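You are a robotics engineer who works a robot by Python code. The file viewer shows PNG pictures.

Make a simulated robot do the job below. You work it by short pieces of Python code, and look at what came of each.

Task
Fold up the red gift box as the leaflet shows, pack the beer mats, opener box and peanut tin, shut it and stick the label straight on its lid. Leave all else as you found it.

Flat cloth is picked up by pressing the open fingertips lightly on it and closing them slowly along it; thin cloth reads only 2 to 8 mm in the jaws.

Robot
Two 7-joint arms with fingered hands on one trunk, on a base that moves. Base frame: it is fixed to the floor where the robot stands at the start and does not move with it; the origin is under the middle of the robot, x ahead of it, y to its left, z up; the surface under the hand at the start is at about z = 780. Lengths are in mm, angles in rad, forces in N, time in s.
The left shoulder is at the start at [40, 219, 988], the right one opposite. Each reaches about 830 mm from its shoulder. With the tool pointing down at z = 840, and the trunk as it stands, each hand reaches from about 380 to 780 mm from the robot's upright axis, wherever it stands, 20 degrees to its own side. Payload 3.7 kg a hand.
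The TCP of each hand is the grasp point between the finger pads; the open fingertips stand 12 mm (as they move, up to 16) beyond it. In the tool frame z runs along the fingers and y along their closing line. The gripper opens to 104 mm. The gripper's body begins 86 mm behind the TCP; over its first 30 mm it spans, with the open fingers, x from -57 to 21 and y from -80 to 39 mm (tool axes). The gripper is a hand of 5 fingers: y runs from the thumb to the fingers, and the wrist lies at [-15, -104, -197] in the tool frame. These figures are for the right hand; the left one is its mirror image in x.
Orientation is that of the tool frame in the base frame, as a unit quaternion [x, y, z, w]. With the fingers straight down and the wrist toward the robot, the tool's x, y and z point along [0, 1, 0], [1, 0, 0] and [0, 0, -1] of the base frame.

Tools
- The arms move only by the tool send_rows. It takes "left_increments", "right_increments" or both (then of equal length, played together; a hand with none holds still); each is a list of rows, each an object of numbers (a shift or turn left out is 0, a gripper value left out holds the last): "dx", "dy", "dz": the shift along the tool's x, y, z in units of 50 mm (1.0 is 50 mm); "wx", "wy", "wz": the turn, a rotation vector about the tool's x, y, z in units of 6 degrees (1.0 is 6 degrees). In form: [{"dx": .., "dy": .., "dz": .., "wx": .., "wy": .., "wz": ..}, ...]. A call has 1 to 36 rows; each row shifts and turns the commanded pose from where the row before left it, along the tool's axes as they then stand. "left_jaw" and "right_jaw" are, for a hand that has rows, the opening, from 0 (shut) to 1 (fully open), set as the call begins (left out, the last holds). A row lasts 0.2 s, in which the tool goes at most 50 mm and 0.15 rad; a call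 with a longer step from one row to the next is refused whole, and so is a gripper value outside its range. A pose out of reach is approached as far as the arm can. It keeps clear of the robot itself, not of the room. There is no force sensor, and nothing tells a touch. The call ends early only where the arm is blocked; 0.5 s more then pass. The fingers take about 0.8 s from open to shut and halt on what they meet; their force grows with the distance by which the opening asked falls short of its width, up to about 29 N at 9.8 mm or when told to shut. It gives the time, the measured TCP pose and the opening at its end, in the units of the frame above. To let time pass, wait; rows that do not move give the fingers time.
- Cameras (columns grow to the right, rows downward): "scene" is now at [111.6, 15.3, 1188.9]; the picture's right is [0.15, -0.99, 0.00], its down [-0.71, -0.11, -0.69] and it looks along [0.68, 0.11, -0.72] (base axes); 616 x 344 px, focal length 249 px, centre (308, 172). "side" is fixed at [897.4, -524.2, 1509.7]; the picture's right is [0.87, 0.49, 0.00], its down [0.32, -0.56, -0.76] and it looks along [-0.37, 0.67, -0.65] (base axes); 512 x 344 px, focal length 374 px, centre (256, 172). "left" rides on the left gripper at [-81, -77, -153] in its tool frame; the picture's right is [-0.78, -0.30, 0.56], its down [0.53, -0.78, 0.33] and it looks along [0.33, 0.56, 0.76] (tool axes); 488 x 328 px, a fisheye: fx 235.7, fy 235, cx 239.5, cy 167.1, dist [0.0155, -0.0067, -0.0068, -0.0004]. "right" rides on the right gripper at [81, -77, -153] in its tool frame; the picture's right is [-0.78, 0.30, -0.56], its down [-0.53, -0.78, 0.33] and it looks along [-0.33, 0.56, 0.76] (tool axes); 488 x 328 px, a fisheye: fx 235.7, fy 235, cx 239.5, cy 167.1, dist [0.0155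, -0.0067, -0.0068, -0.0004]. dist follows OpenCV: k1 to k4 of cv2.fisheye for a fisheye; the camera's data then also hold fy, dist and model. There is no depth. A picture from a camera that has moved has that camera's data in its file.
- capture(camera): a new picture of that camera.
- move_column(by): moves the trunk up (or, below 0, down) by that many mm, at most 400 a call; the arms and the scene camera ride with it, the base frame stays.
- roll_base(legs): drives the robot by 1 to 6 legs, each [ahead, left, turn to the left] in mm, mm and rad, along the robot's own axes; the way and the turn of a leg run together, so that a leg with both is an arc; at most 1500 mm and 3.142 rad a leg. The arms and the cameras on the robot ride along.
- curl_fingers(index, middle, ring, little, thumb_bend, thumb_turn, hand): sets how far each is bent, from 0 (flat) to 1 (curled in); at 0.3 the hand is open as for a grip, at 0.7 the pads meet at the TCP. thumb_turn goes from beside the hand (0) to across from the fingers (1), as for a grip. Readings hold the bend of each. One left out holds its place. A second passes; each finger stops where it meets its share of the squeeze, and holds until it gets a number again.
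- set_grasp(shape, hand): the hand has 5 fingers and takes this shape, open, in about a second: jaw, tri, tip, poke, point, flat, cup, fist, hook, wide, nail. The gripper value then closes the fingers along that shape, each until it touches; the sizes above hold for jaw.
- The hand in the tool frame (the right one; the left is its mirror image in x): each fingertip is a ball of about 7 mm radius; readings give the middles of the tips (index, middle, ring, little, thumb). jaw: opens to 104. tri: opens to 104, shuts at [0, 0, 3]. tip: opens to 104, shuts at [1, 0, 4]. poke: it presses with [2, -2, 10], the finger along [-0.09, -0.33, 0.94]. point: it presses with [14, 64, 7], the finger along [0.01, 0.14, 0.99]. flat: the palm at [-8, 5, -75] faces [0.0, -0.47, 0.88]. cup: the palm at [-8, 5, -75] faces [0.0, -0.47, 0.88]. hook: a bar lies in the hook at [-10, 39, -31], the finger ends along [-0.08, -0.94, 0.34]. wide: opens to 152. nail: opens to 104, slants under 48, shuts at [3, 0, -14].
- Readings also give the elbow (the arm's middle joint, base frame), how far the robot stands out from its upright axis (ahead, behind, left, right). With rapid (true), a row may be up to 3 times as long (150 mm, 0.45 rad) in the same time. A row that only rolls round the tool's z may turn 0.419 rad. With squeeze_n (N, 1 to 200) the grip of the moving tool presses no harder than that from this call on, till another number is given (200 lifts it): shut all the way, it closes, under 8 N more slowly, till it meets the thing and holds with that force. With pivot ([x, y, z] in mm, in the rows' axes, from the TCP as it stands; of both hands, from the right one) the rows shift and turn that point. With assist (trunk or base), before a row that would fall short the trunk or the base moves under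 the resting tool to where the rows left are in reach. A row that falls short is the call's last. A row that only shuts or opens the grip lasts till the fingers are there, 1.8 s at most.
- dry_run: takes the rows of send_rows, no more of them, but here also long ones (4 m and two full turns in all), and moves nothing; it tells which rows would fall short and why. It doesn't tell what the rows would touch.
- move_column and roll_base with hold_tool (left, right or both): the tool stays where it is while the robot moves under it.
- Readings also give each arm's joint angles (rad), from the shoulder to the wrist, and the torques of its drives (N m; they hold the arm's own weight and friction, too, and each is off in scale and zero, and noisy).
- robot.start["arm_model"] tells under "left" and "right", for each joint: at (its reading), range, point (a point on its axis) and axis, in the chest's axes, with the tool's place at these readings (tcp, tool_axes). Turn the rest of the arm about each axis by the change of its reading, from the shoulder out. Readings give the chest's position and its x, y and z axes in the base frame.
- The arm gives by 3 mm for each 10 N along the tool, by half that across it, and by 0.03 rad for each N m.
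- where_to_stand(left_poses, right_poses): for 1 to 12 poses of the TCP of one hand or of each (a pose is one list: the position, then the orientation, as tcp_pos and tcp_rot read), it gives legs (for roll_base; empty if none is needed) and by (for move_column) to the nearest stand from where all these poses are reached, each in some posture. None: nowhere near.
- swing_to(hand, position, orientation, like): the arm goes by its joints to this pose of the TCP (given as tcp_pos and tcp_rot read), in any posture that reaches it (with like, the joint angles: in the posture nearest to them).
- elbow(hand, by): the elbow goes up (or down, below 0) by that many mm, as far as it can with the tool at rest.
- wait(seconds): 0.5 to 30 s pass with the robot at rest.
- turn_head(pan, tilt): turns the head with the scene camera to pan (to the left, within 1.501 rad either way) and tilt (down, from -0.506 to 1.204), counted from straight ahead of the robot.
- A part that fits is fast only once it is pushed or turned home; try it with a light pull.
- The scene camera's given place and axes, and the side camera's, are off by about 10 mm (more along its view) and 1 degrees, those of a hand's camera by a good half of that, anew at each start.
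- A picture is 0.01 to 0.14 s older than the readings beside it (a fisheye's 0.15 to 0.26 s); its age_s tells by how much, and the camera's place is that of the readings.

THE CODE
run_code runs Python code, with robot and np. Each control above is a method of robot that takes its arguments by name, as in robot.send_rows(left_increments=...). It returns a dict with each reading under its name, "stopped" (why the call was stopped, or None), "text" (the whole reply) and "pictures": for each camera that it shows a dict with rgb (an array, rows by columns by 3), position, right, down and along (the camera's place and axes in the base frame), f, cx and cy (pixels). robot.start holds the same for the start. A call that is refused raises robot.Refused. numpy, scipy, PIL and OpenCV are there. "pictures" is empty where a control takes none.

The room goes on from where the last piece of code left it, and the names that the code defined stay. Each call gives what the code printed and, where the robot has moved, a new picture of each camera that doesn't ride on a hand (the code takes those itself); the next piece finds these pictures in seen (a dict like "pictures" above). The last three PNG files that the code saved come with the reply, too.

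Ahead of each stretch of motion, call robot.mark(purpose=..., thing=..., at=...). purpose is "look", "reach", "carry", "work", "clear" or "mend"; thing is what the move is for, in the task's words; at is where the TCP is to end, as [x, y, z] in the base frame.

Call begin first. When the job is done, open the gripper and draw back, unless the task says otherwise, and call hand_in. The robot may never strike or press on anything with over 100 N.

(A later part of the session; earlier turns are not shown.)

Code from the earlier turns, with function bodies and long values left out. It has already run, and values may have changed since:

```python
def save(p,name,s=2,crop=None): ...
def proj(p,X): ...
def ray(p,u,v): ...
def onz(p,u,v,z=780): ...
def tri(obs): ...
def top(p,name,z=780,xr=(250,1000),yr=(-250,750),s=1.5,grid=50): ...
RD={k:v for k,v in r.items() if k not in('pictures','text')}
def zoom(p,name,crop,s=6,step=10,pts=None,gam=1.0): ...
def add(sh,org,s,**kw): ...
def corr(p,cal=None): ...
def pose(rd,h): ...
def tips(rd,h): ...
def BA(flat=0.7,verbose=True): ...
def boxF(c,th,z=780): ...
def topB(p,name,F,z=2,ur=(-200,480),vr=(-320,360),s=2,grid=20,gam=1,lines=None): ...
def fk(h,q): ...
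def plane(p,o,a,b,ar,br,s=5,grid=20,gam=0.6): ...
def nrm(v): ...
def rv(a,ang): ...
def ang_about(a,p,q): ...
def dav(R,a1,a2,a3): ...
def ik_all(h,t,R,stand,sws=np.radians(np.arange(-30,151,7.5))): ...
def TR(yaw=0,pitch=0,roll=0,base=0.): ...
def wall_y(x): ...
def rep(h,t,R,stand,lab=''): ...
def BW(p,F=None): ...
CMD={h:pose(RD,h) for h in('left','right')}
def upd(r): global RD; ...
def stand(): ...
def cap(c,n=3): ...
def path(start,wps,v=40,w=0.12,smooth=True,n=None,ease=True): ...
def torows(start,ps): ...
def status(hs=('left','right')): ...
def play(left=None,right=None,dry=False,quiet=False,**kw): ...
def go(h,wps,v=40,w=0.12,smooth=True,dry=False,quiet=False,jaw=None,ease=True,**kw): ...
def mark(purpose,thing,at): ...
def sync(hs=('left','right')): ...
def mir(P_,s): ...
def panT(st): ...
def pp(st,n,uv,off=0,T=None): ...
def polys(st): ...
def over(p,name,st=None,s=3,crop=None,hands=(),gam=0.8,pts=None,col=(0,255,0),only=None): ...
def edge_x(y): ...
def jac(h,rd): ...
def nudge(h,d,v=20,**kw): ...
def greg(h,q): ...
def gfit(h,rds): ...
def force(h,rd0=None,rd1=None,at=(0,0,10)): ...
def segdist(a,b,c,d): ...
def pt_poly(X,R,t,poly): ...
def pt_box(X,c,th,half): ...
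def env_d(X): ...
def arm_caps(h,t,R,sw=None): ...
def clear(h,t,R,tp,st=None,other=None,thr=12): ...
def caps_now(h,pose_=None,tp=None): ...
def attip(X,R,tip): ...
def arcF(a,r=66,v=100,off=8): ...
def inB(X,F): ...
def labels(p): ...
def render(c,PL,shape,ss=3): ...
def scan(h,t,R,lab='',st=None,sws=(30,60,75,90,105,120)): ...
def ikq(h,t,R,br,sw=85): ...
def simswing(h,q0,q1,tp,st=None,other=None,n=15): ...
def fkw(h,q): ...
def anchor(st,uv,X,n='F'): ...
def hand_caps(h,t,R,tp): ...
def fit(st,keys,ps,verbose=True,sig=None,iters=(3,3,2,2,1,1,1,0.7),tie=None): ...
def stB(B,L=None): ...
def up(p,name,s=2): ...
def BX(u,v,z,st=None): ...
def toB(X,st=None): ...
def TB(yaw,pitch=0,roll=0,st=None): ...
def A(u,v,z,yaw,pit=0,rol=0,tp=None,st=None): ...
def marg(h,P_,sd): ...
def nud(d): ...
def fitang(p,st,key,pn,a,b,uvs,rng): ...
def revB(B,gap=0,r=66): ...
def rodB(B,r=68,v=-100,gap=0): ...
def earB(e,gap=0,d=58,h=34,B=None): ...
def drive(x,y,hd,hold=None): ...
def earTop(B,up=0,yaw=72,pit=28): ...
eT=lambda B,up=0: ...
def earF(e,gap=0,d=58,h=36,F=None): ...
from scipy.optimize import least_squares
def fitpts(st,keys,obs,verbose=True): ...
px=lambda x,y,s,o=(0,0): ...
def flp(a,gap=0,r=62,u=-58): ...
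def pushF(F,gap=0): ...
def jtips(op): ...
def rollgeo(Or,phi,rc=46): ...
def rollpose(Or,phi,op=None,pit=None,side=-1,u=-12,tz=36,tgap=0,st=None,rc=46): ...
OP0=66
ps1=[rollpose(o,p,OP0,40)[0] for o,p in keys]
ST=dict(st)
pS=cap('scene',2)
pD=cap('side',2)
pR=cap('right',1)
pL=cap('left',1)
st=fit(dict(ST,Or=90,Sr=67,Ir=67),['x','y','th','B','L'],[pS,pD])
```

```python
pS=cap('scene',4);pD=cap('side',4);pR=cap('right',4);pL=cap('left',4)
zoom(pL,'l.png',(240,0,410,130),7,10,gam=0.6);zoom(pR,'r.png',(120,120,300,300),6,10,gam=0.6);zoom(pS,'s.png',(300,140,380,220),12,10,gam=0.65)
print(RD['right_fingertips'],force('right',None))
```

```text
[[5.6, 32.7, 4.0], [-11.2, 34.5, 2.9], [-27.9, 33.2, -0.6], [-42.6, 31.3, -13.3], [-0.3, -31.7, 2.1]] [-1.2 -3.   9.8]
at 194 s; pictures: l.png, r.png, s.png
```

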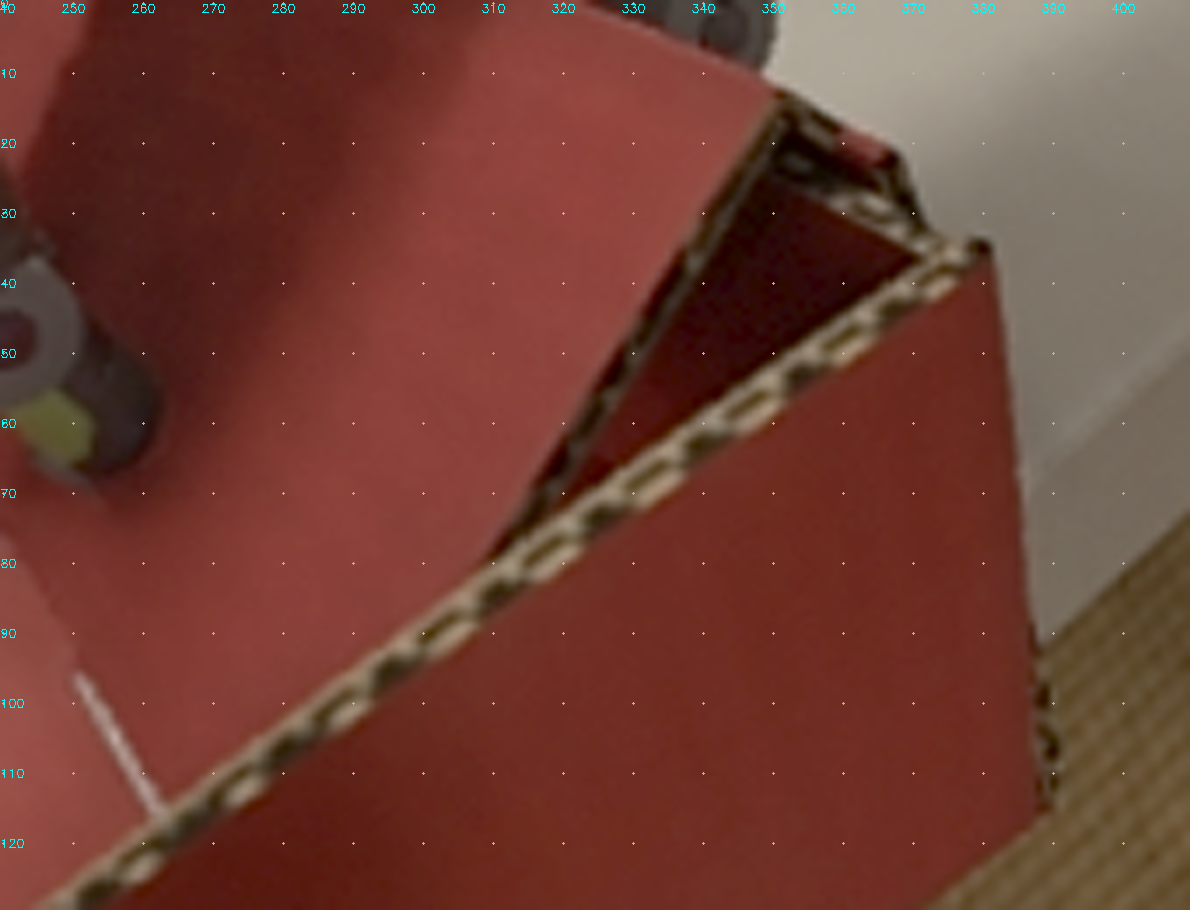

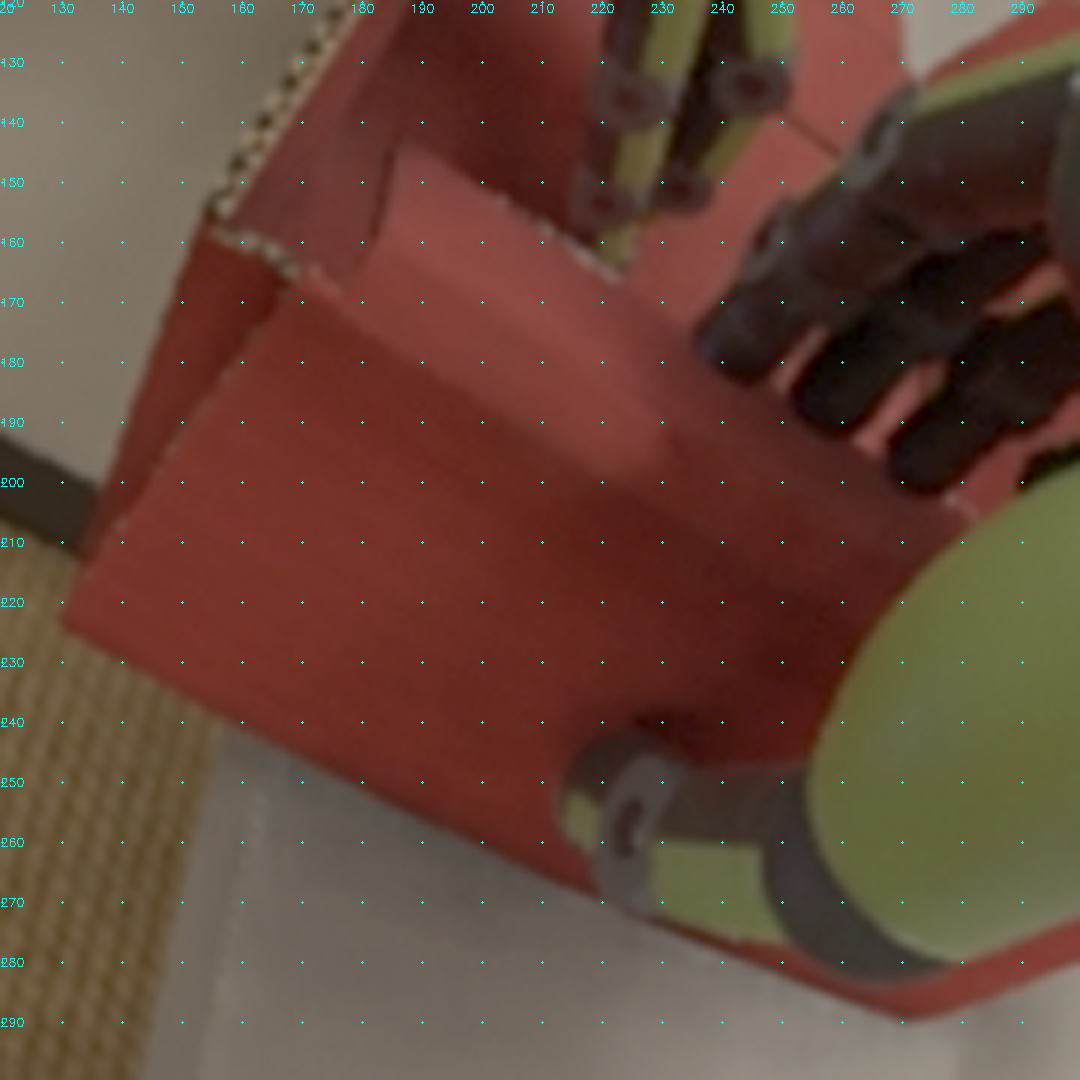

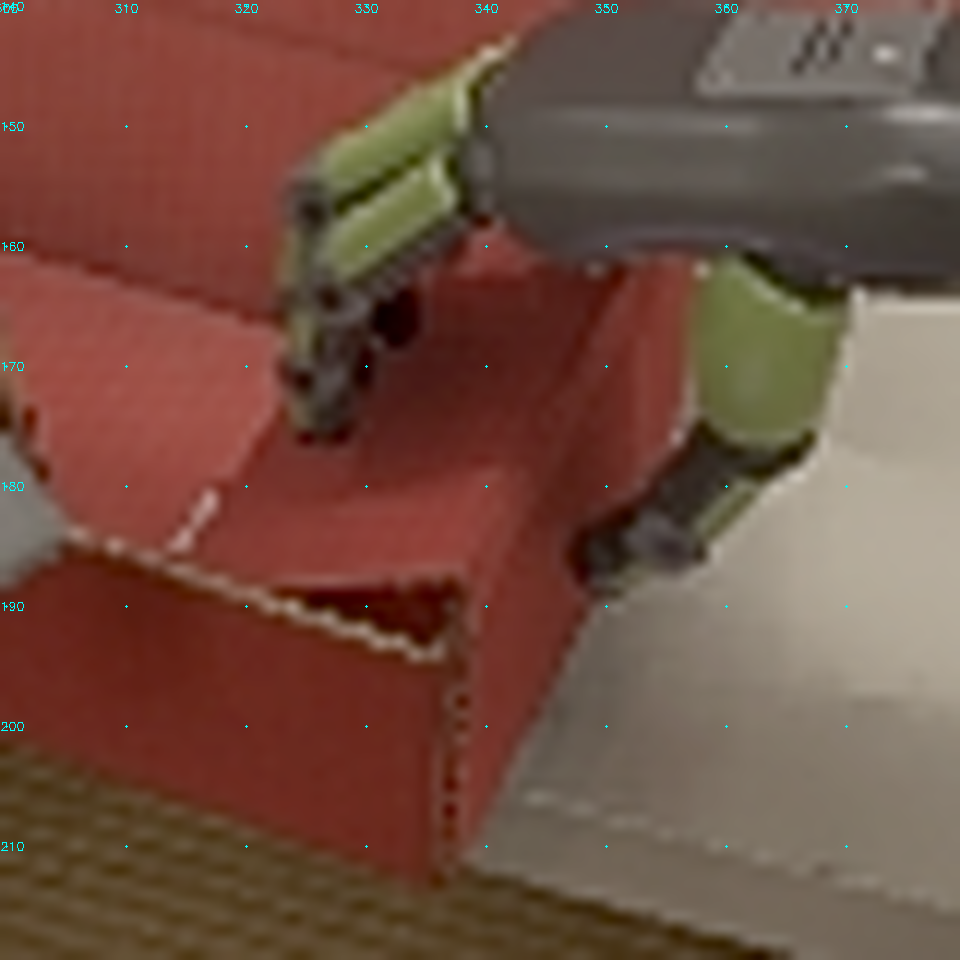

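```python
s0=dict(st,Or=90,Sr=55,Ir=60,F=82,eFr=95)
def lineres(p,s_,n,a,b,q):
    T=panT(s_);uv=proj(corr(p),np.linspace(pp(s_,n,a,0,T),pp(s_,n,b,0,T),300));d=uv-np.array(q);i=np.argmin(np.linalg.norm(d,axis=1));j=min(i,298);t_=uv[j+1]-uv[j];t_/=np.linalg.norm(t_)
    return t_[0]*d[i][1]-t_[1]*d[i][0]
keys=['F','Or','Sr','Ir','eFr']
def res(x):
    s_=dict(s0,**dict(zip(keys,x)));T=panT(s_);o=[]
    oL=x[5:7];oR=x[7:9]
    for p,of,n,uv,q in[(pL,oL,'F',(-153,-117),(379,36)),(pL,oL,'Or',(-76.5,-198),(366,21.5)),(pL,oL,'Sr',(-74,-204),(351.5,14.5)),(pL,oL,'Or',(-76.5,-120.3),(389,114)),
                    (pR,oR,'Or',(-76.5,-198),(168,167)),(pR,oR,'Ir',(-71,-279),(186.5,143)),(pR,oR,'F',(-153,-117),(155,158)),(pR,oR,'Or',(-76.5,-120.3),(130.5,223)),(pR,oR,'Or',(76.5,-120.3),(271,289))]:
        o+=list(proj(corr(p),pp(s_,n,uv,0,T))+of-np.array(q))
    o.append(lineres(pL,s_,'Ir',(-74,-204),(-71,-279),np.array([312,77])-oL))
    o.append(2*lineres(pL,s_,'eFr',(-150,-117),(-148,-166),np.array([353,23])-oL))
    return np.array(o+list(x[5:]*0.3))
r_=least_squares(res,[82,90,55,60,95,0.1,0.1,0.1,0.1],diff_step=1e-2);print(np.round(r_.x,1),np.round(r_.fun,1))
s1=dict(s0,**dict(zip(keys,r_.x)))
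over(pL,'l.png',s1,7,(240,0,410,130),gam=0.6);over(pR,'r.png',s1,5,(120,120,340,300),gam=0.6)
for e in(90,95,100,105):
    s2=dict(s1,eFr=e,eBr=e);T=panT(s2);Ri,ti=T['Ir']
    print(e,[np.round(((pp(s2,n,uv,0,T)-ti)@Ri)[1:],1) for n,uv in(('eFr',(-148,-166)),('eBr',(148,-166)))])
```

```text
[81.7 91.  37.4 80.6 91.  -2.1 -2.7 -1.4 -1. ] [ 0.5 -0.  -1.2 -0.4  1.1  0.4 -0.2  0.4  3.3  1.7 -1.  -0.7  0.2  0.4
  0.2  0.  -2.6 -1.4  0.  -0.  -0.6 -0.8 -0.4 -0.3]
90 [array([-204.7,    4.8]), array([-203.6,    2.9])]
95 [array([-208.4,    2.8]), array([-207.4,    0.9])]
100 [array([-212.2,    0.8]), array([-211.1,   -1. ])]
105 [array([-215.9,   -1.1]), array([-214.9,   -2.9])]
at 194 s; pictures: l.png, r.png
```

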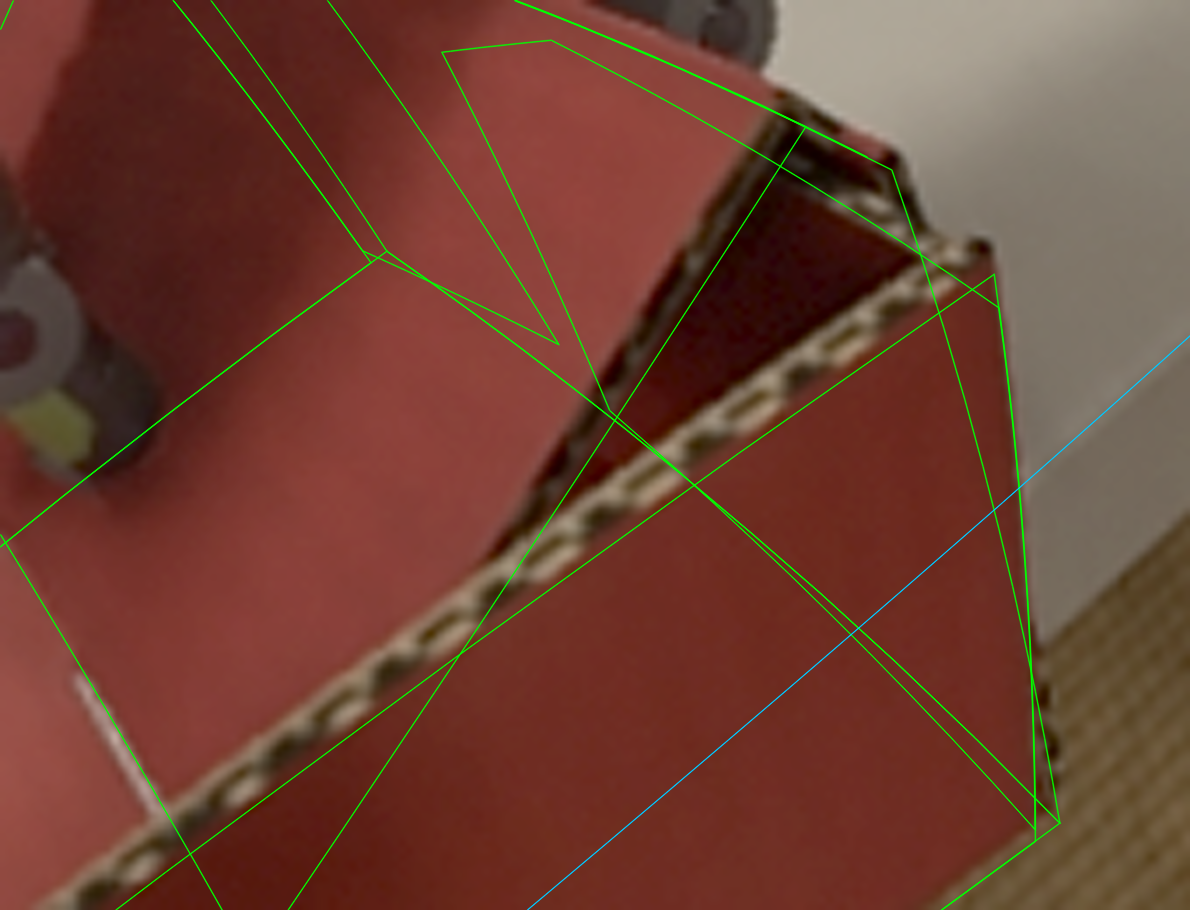

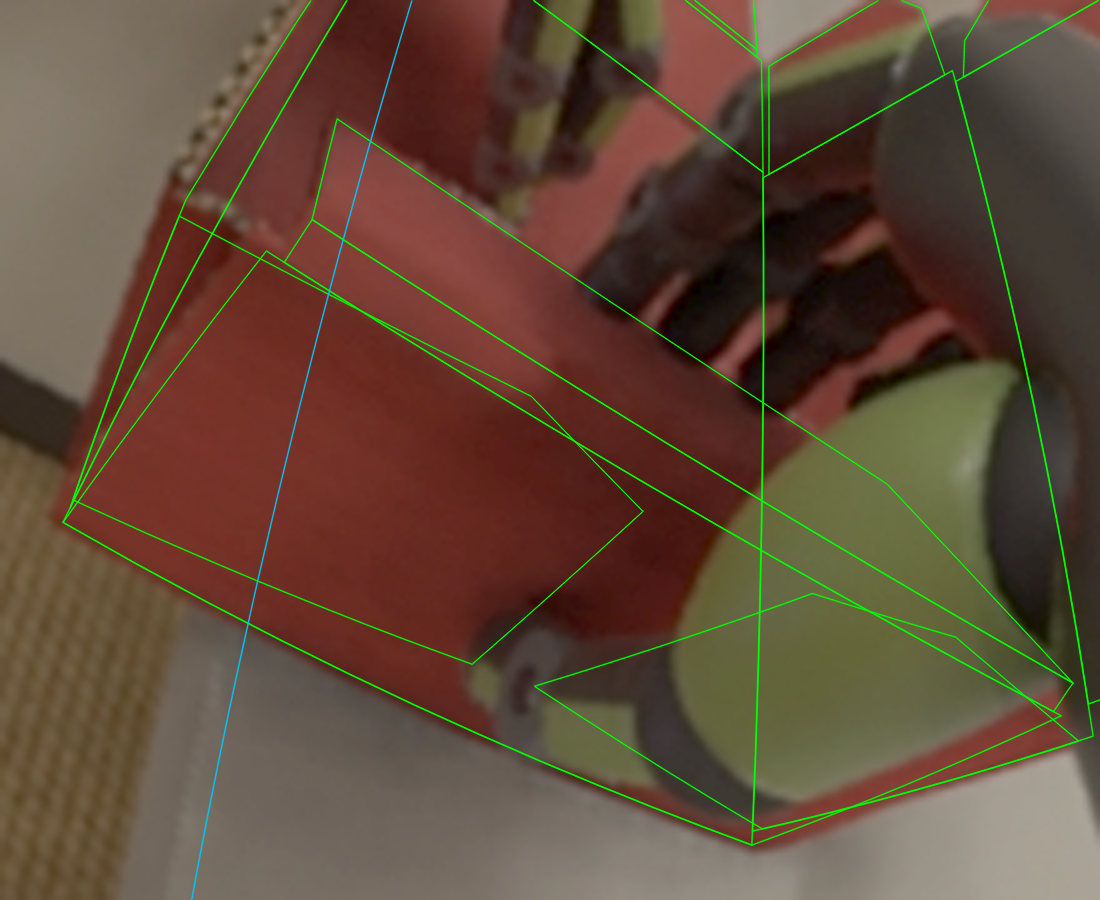

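```python
ST=dict(s1,Or=89,Sr=40,Ir=55,eBr=90,eFr=90,B=78,L=0.5)
Prel,oprel,_=rollpose(88,95,64,38)
othR=caps_now('right',Prel,jtips(64))
def ltp(op): return jtips(op)*[-1,1,1]
OPL=60
def hookT(B,L,gap=0,pit=28,v=25,dz=0):
    s_=dict(ST,B=B,L=L);X=pp(s_,'T',(373-24,v),-(8.3+gap))+[0,0,dz]
    return attip(X,TB(0,pit,0),ltp(OPL)[1]),s_
tl,Rl=CMD['left']
wl=[(BX(-80,12,95),TB(0,3)),(BX(-55,14,190),TB(0,15)),(BX(0,14,290),TB(0,26)),hookT(78,0.5,6,dz=42)[0],hookT(78,0.5,7)[0]]
pl=path(CMD['left'],wl,v=40)
for i,(t,R) in enumerate(pl): print(toB(t),clear('left',t,R,ltp(104 if i<3 else OPL),ST,othR,thr=14))
for B,L in((85,4),(92,9)):
    P_,s_=hookT(B,L);print(B,toB(P_[0]),clear('left',*P_,ltp(OPL),s_,othR,thr=14),'| R',clear('right',*Prel,jtips(64),s_,None,thr=25),'|',clear('right',*rollpose(90,180)[0],jtips(8),dict(s_,Sr=90,Ir=90),None,thr=25))
rep('left',*wl[-1],stand());rep('left',*wl[-2],stand())
play(left=pl+[hookT(85,4)[0],hookT(92,9)[0]],dry=True)
```

```text
[-80.2  10.2  17. ] f1/bot:8 f0/bot:9 f1/table:10 f0/table:11 f2/bot:12 pt/F:13 f2/table:14
[-80.1  11.2  55.9] 
[-80.   12.   94.9] 
[-74.3  12.8 133.3] 
[-62.2  13.7 170.3] 
[-49.1  14.1 207. ] 
[-35.9  14.2 243.6] 
[-17.8  14.1 278. ] 
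[ 16.9  14.  290.7] 
[ 55.8  14.  291.5] 
[ 94.8  14.  292. ] f1/T:8 f0/T:9 f2/T:12
[111.8  14.  269.5] f2/T:-0 f0/T:0 f1/T:1 f3/T:2
[111.9  14.  250. ] f3/T:-8 f2/T:-4 f0/T:-4 f1/T:-2 p0/T:4 p1/T:5 p2/T:7
85 [ 60.3  14.  258.2] f3/T:-7 f2/T:-6 f0/T:-5 f1/T:-4 p0/T:6 p1/T:7 p2/T:10 | R f1/Ir:0 f0/Ir:1 f2/Ir:4 ft/Or:5 ft/eFr:9 f3/Ir:15 ft/eBr:17 | ft/Or:-2 f1/Ir:0 f0/Ir:0 ft/eFr:2 f2/Ir:2 f0/eFr:3 pt/Sr:4
92 [ 10.   14.  256.6] f3/T:-7 f2/T:-1 f0/T:-0 f1/T:0 p0/T:9 p1/T:10 p2/T:12 | R f1/Ir:0 f0/Ir:1 f2/Ir:4 ft/Or:5 ft/eFr:9 ft/eBr:14 palm/Dr:14 | ft/Or:-2 f1/Ir:0 f0/Ir:0 ft/eFr:2 f2/Ir:2 f0/eFr:3 wrist/Dr:3
           l wristloc [557. 170. 120.] d=534  sw -30..142 best 90 m=0.86 q=[ 1.8  0.5 -1.5  1.1  1.1 -0.8  0.6] wallgap 206..425
           l wristloc [556. 171. 162.] d=544  sw -30..142 best 90 m=0.83 q=[ 1.9  0.4 -1.5  1.1  1.2 -0.8  0.6] wallgap 215..420
every row is in reach
left fingertips at the last pose, as now bent (base frame): [[466.0, 515.0, 1062.0], [468.0, 532.0, 1062.0], [467.0, 549.0, 1066.0], [456.0, 564.0, 1080.0], [361.0, 524.0, 1008.0]]
at 194 s; pictures: scene, side
```

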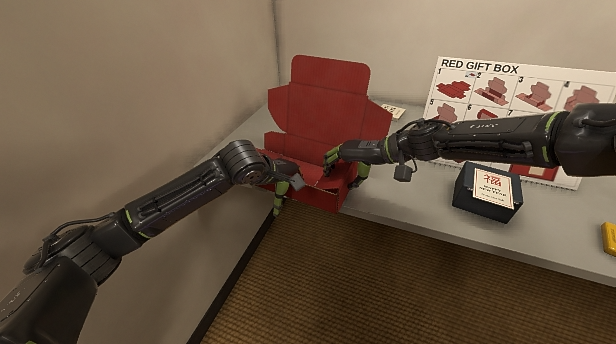

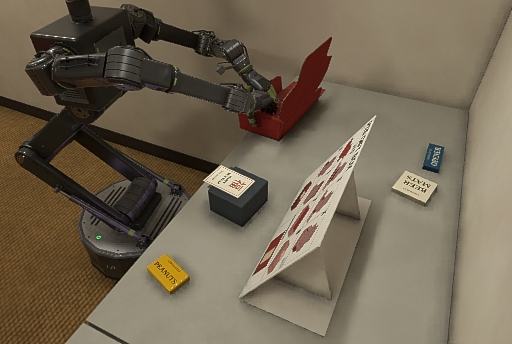

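```python
mark('mend','red gift box right inner wall',Prel[0])
r=play(right=path(CMD['right'],[rollpose(90,112)[0],Prel],n=4),right_jaw=64/104)
print(toB(tips(RD,'right'))[[1,4]],force('right',None))
pS=cap('scene',2);pD=cap('side',2);pR=cap('right',2);pL=cap('left',3)
st=fit(ST,['x','y','th','B','L'],[pS,pD])
over(pL,'l.png',dict(st,Or=89,Sr=40,Ir=55),5,(200,0,410,140),gam=0.55,only=['eFr','eBr']);over(pS,'s.png',st,6,(260,100,440,250))
OPL=44
def hookT(B,L,gap=0,pit=15,v=25,dz=0):
    s_=dict(ST,B=B,L=L);X=pp(s_,'T',(373-17,v),-(8.3+gap))+[0,0,dz]
    return attip(X,TB(0,pit,0),ltp(OPL)[1]),s_
for g,dz in((8,36),(8,0),(0,0)):
    P_,s_=hookT(78,0.5,g,dz=dz);print(clear('left',*P_,ltp(OPL),s_,None,thr=14));rep('left',*P_,stand())
```

```text
right [386.7 405.3 847.2] err [ 0.4  2.  -1.2] [ 0.2 -0.1 -0. ] w 67.6 elbow [233.2, -18.3, 1051.4] q [1.642, 0.475, -2.039, 1.297, 0.363, 0.52, 1.222] tau [17.37, -0.5, 7.92, -1.35, 0.79, 0.47, 0.13]
t 195.3 wallgap 147 chest [-169.1, 240.8, 1038.4]
[[ 1.00e-01 -7.03e+01  8.65e+01]
 [-1.16e+01 -1.35e+02  3.73e+01]] [-0.1 -0.6 -0.3]
{'x': 401.1, 'y': 509.0, 'th': -2.0, 'B': 78.3, 'L': -0.1}
f1/T:12 f0/T:12
           l wristloc [595. 160. 210.] d=597  sw -30..142 best 60 m=0.53 q=[ 1.8  0.1 -1.   0.6  1.1 -1.2  0.1] wallgap 291..387
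f3/T:0 f2/T:6 f0/T:7 f1/T:7
           l wristloc [595. 160. 174.] d=586  sw -30..142 best 90 m=0.64 q=[ 1.9  0.2 -1.5  0.7  1.5 -1.   0.3] wallgap 268..398
f3/T:-8 f2/T:-2 f0/T:-1 f1/T:-1
           l wristloc [588. 162. 175.] d=579  sw -30..142 best 90 m=0.68 q=[ 1.9  0.3 -1.5  0.8  1.4 -1.   0.3] wallgap 257..403
at 196 s; pictures: scene, side, l.png, s.png
```

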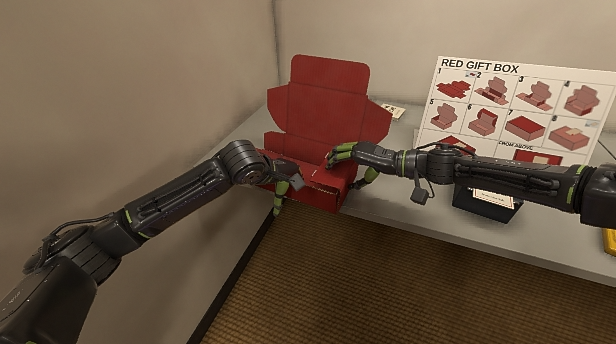

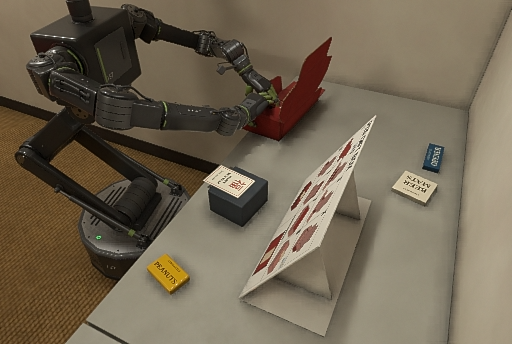

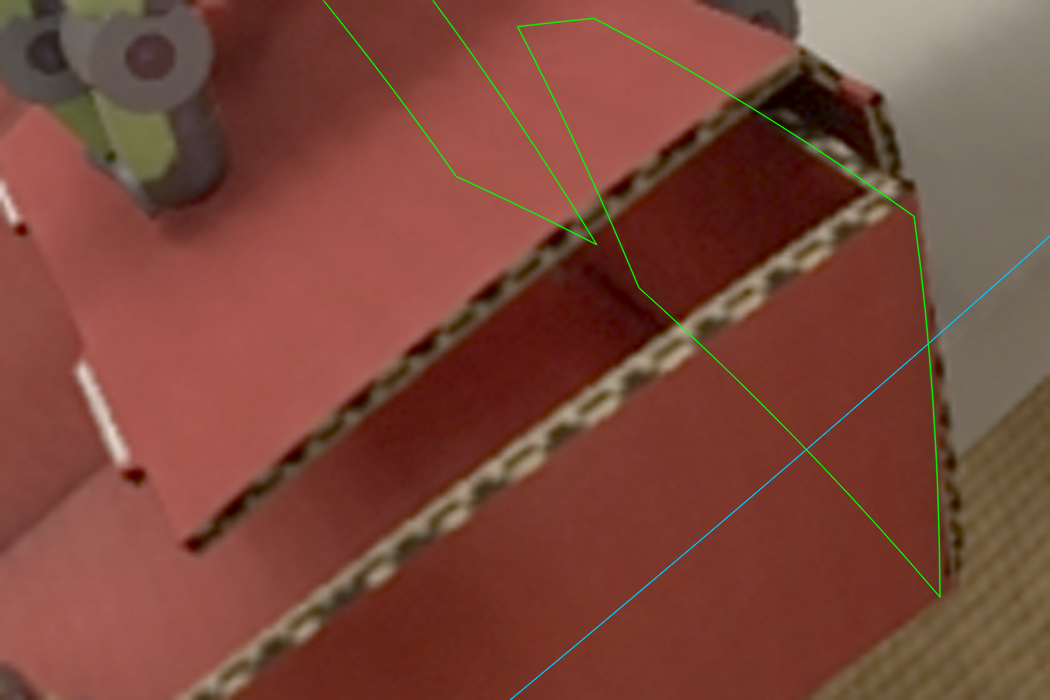

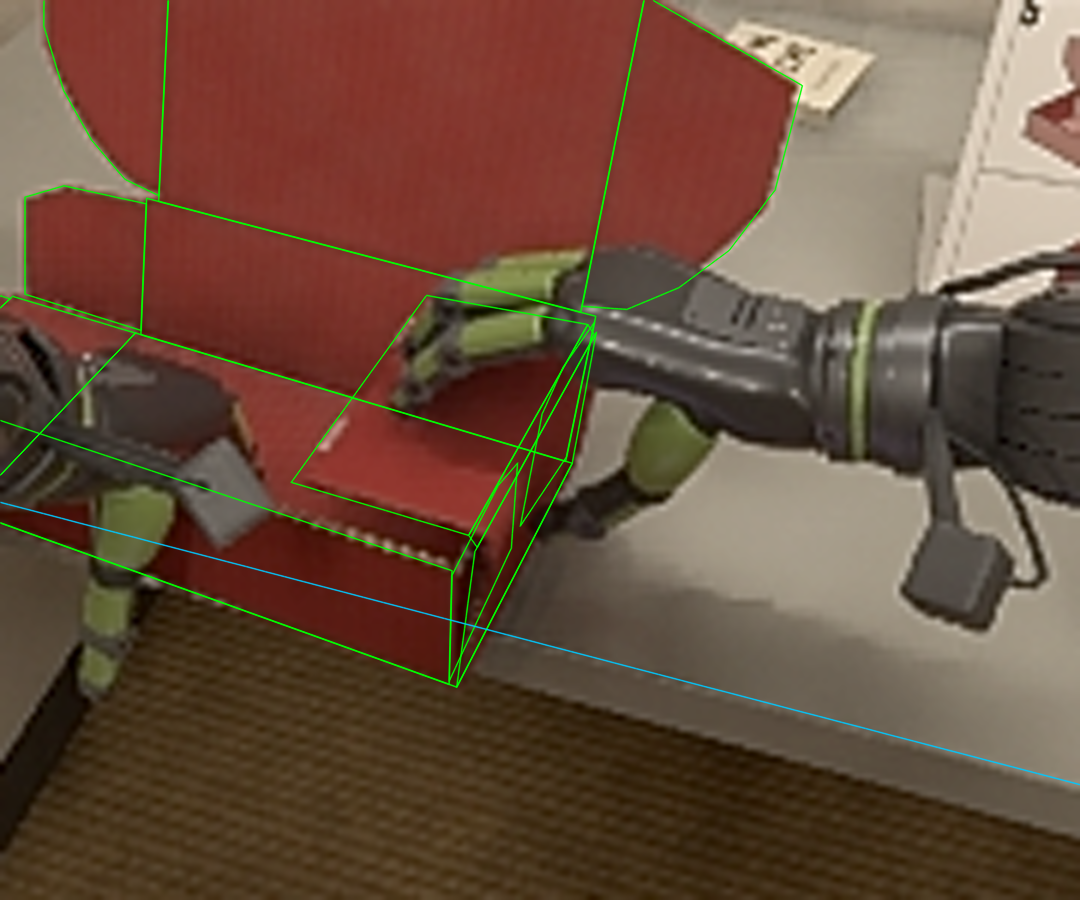

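```python
ST=dict(st,F=85)
P106,op106,_=rollpose(90,106)
mark('mend','red gift box back wall',hookT(78,0.5,8)[0][0])
r=play(right=path(CMD['right'],[P106],n=2,ease=False),right_jaw=op106/104,quiet=True);print(RD['right_width'],op106,force('right',None))
othR=caps_now('right')
wl=[(BX(-80,12,100),TB(0,3)),(BX(-45,14,200),TB(0,10)),(BX(25,14,290),TB(0,15)),hookT(78,0.5,2,dz=36)[0],hookT(78,0.5,10,dz=0)[0]]
pl=path(CMD['left'],wl,v=40)
for i,(t,R) in enumerate(pl): print(toB(t),clear('left',t,R,ltp(104 if i<3 else OPL),ST,othR,thr=12))
rr=play(left=pl,dry=True)
if 'every row' in rr['text']:
    r=play(left=pl[:3],quiet=True);r=play(left=pl[3:],left_jaw=OPL/104)
    print(toB(tips(RD,'left')))
    pS=cap('scene',2);pD=cap('side',2);pL=cap('left',2)
    st=fit(ST,['x','y','th','B','L'],[pS,pD]);over(pD,'d.png',st,5,(200,10,370,160));over(pL,'l.png',st,2)
```

```text
54.0 57.283701798029014 [-0.2 -8.1  4.6]
[-79.8   9.6  16.5] f1/bot:7 f0/bot:8 f1/table:9 f0/table:10 palm/F:11 f2/bot:11
[-79.9  11.   54.4] 
[-80.   11.9  92.3] 
[-75.6  12.5 129.9] 
[-62.1  13.3 165.3] 
[-45.3  14.  199.3] 
[-27.7  14.2 232.9] 
[ -6.7  14.2 264.5] 
[ 21.9  14.  288.8] 
[ 58.8  14.  297.5] 
[ 96.4  14.  302.6] f1/T:11 f0/T:12
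[120.4  14.  285.4] f0/T:4 f1/T:4 f2/T:4 f3/T:11
[121.8  14.  266.5] f3/T:2 f2/T:7 f0/T:8 f1/T:9
every row is in reach
left fingertips at the last pose, as now bent (base frame): [[581.0, 511.0, 1059.0], [582.0, 528.0, 1059.0], [583.0, 545.0, 1063.0], [575.0, 560.0, 1079.0], [467.0, 521.0, 1030.0]]
left [ 526.9  518.3 1062.2] err [ 3.7 -0.4 14.2] [ 0.1 -1.9 -0.2] w 51.8 elbow [114.1, 572.7, 1079.3] q [1.648, 0.152, -0.81, 0.719, 0.853, -1.178, 0.138] tau [7.55, 0.53, -0.76, -0.04, 0.3, -2.63, -0.12]
t 200.0 wallgap 285 chest [-168.8, 239.6, 1040.6]
[[161.3   7.5 287.2]
 [163.6  24.5 288.1]
 [154.1  40.3 289.6]
 [153.3  55.9 301.9]
 [ 98.   13.6 268.8]]
{'x': 398.2, 'y': 514.6, 'th': -2.4, 'B': 94.3, 'L': -23.6}
at 201 s; pictures: scene, side, d.png, l.png
```

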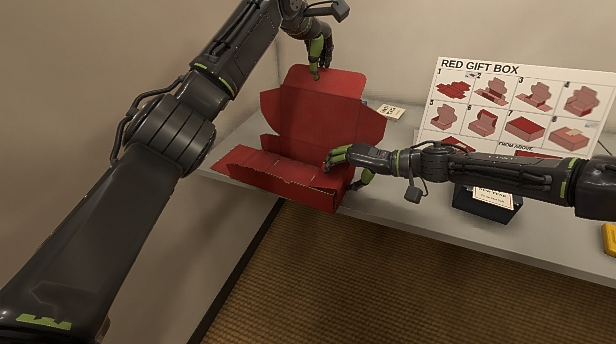

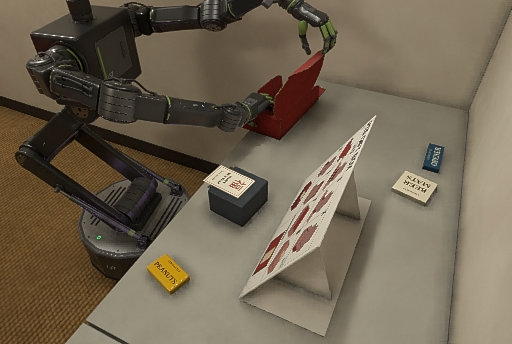

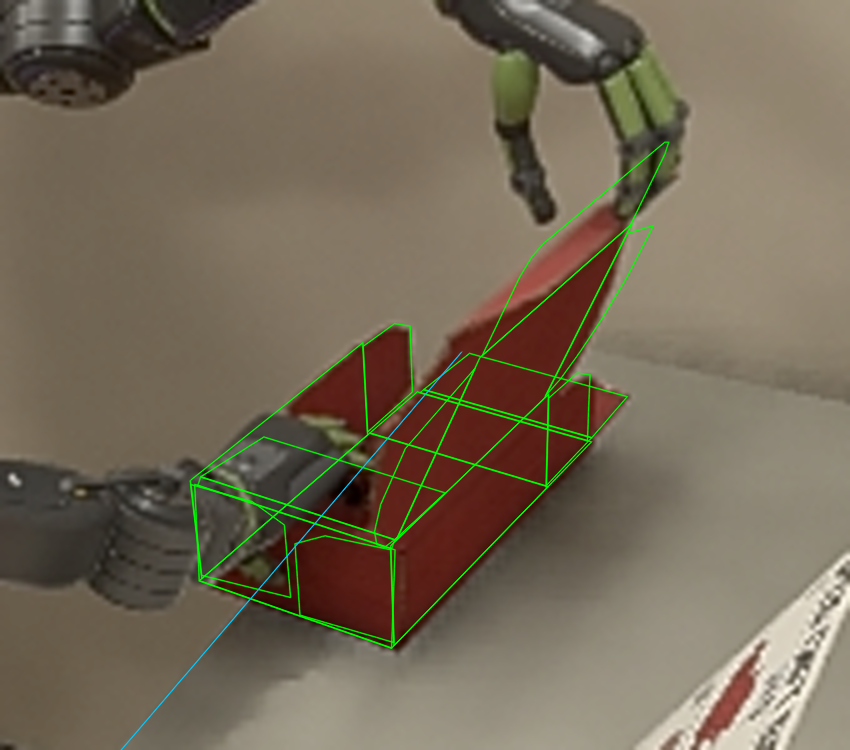

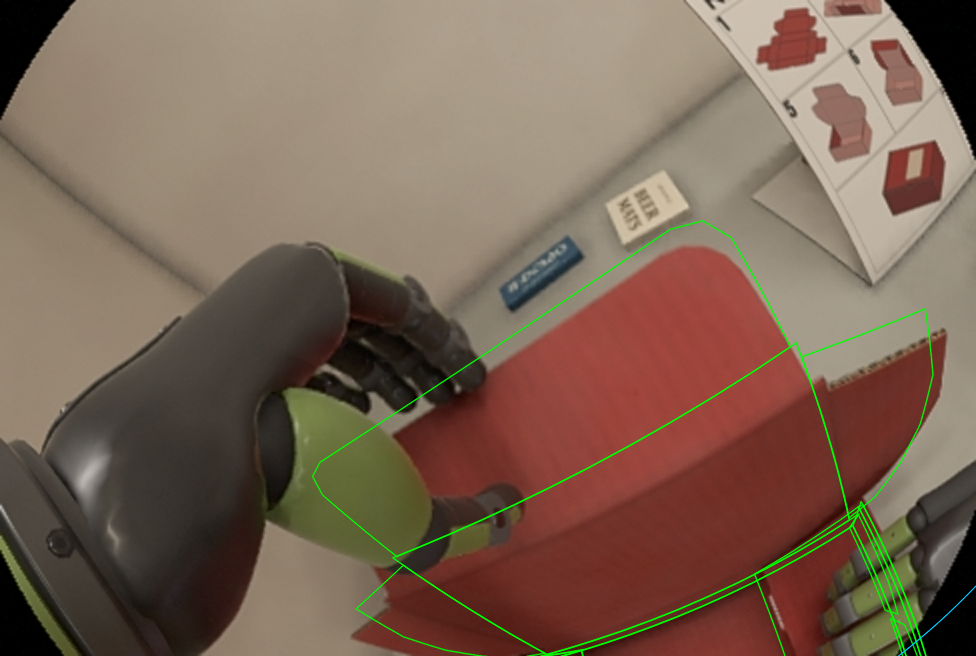

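```python
pS=cap('scene',3);pD=cap('side',3);pR=cap('right',2)
st=fit(dict(ST,x=399,y=512,B=82,L=-2,T=-40),['x','y','th','B','L','T','roll','pitch'],[pS,pD,pL])
over(pD,'d.png',st,5,(200,10,370,160));over(pS,'s.png',st,5,(190,40,400,230));over(pR,'r.png',st,2)
print(force('left',None),force('right',None));status()
```

```text
{'x': 400.9, 'y': 515.1, 'th': -2.0, 'B': 92.6, 'L': -10.5, 'T': -47.1, 'roll': -0.3, 'pitch': 0.1}
[ 6.6  0.3 15.6] [ 0.2 -1.5  1.9]
left [ 526.9  518.3 1062.2] err [ 3.7 -0.4 14.2] [ 0.1 -1.9 -0.2] w 51.8 elbow [114.1, 572.7, 1079.3] q [1.648, 0.152, -0.81, 0.719, 0.853, -1.178, 0.138] tau [7.55, 0.53, -0.76, -0.04, 0.3, -2.63, -0.12]
right [386.6 410.2 840.9] err [ 1.   1.5 -0.5] [ 0.3 -0.3  0.1] w 54.6 elbow [236.3, -7.2, 1061.8] q [1.677, 0.435, -2.091, 1.29, 0.346, 0.492, 1.269] tau [16.42, -1.17, 6.82, -1.57, 0.58, 0.35, 0.19]
t 200.0 wallgap 285 chest [-168.8, 239.6, 1040.6]
at 201 s; pictures: d.png, s.png, r.png
```

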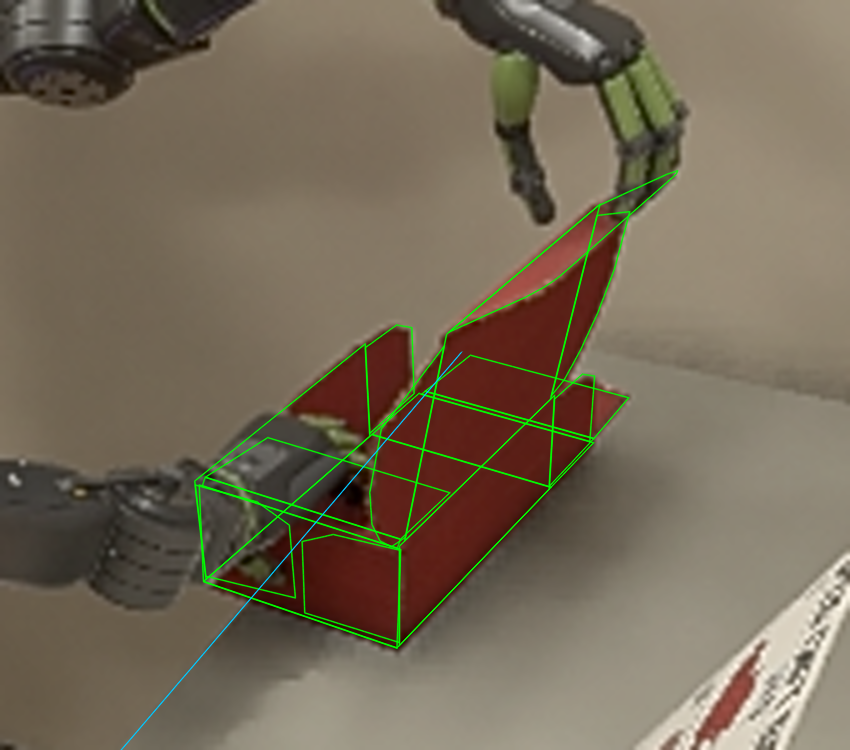

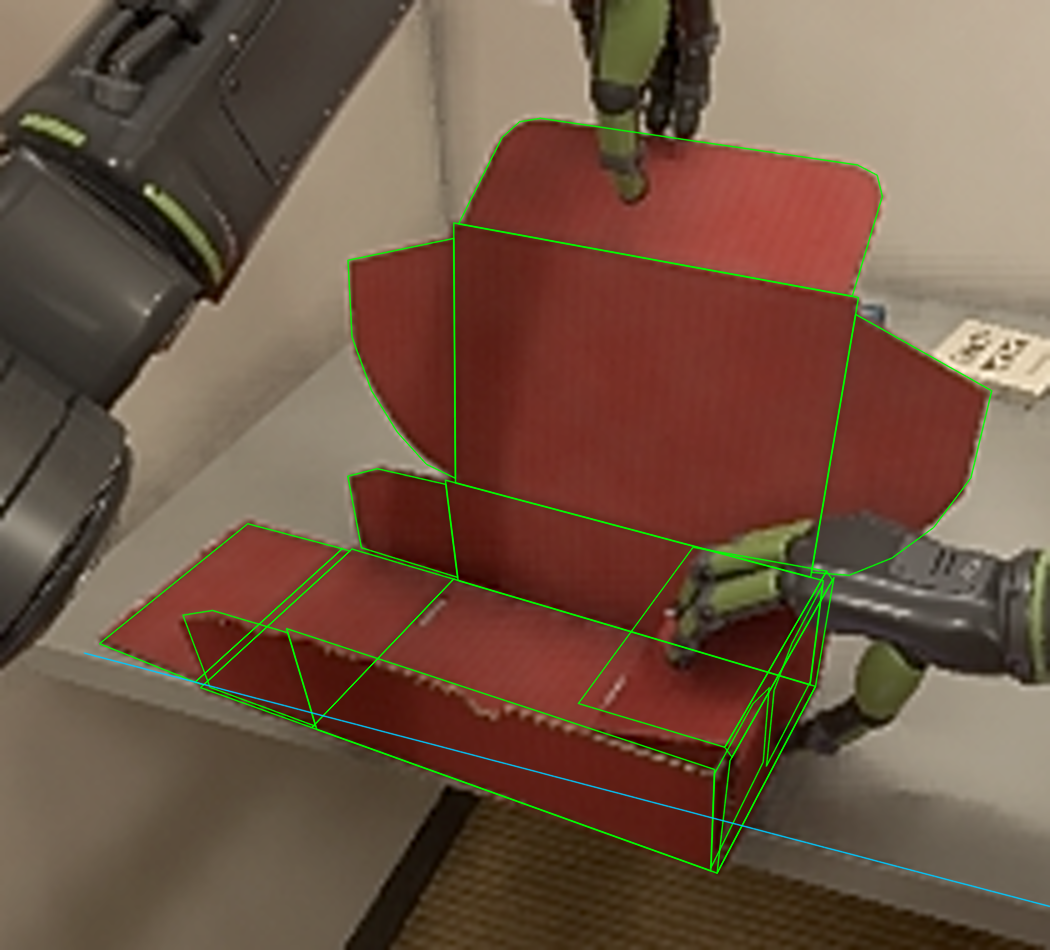

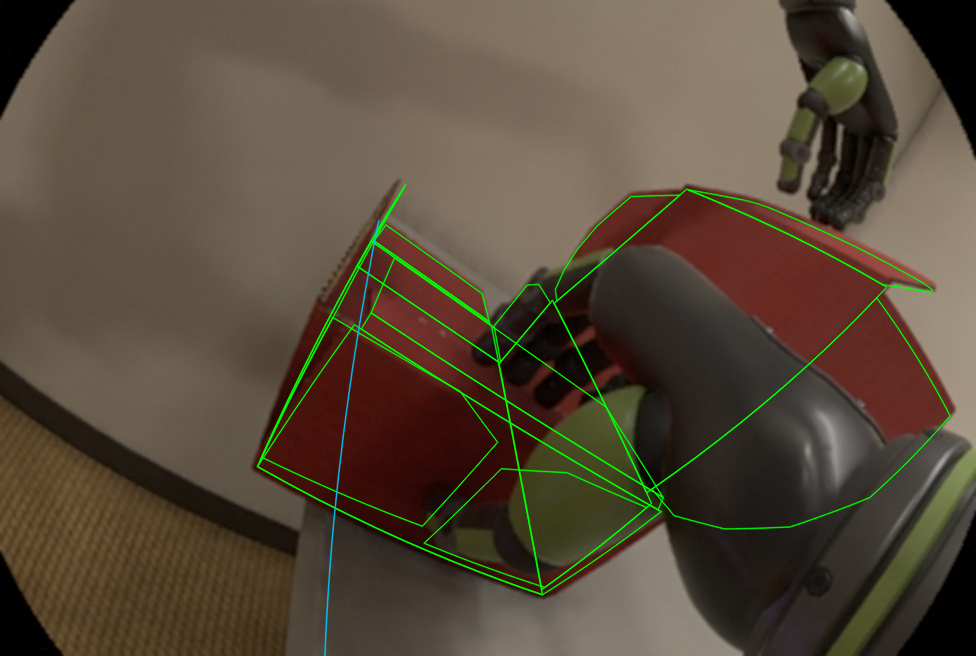

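```python
mark('mend','red gift box lid',CMD['left'][0]+[3,0,12])
r=nudge('left',[3,0,12],v=8);print(force('left',None),toB(tips(RD,'left'))[:3],RD['left_fingertips'])
pS=cap('scene',3);pD=cap('side',3);pR=cap('right',2);pL=cap('left',2)
st=fit(dict(st),['x','y','th','B','L','T'],[pS,pD,pL,pR])
over(pD,'d.png',st,7,(240,10,360,130),hands=('left',));over(pL,'l.png',st,2);over(pR,'r.png',st,4,(300,0,488,200),hands=('left',))
```

```text
left [ 528.4  519.7 1061.2] err [2.2 1.  1.2] [-0.   0.  -0.3] w 41.7 elbow [115.3, 561.7, 1091.8] q [1.682, 0.12, -0.806, 0.632, 0.867, -1.19, 0.098] tau [16.46, 0.54, 1.93, 2.97, -0.27, 0.33, 0.06]
t 201.6 wallgap 296 chest [-166.9, 240.1, 1041.0]
[ 0.7 -0.4  2.7] [[158.5   9.2 281.8]
 [152.7  26.2 282.5]
 [155.9  41.7 287.5]] [[-5.8, 31.1, 6.1], [11.2, 25.6, 3.9], [26.7, 29.9, -0.1], [42.4, 32.6, -12.1], [-0.2, -29.7, 3.4]]
{'x': 397.5, 'y': 514.0, 'th': -2.1, 'B': 83.4, 'L': -2.1, 'T': -33.5}
at 202 s; pictures: scene, side, d.png, l.png, r.png
```

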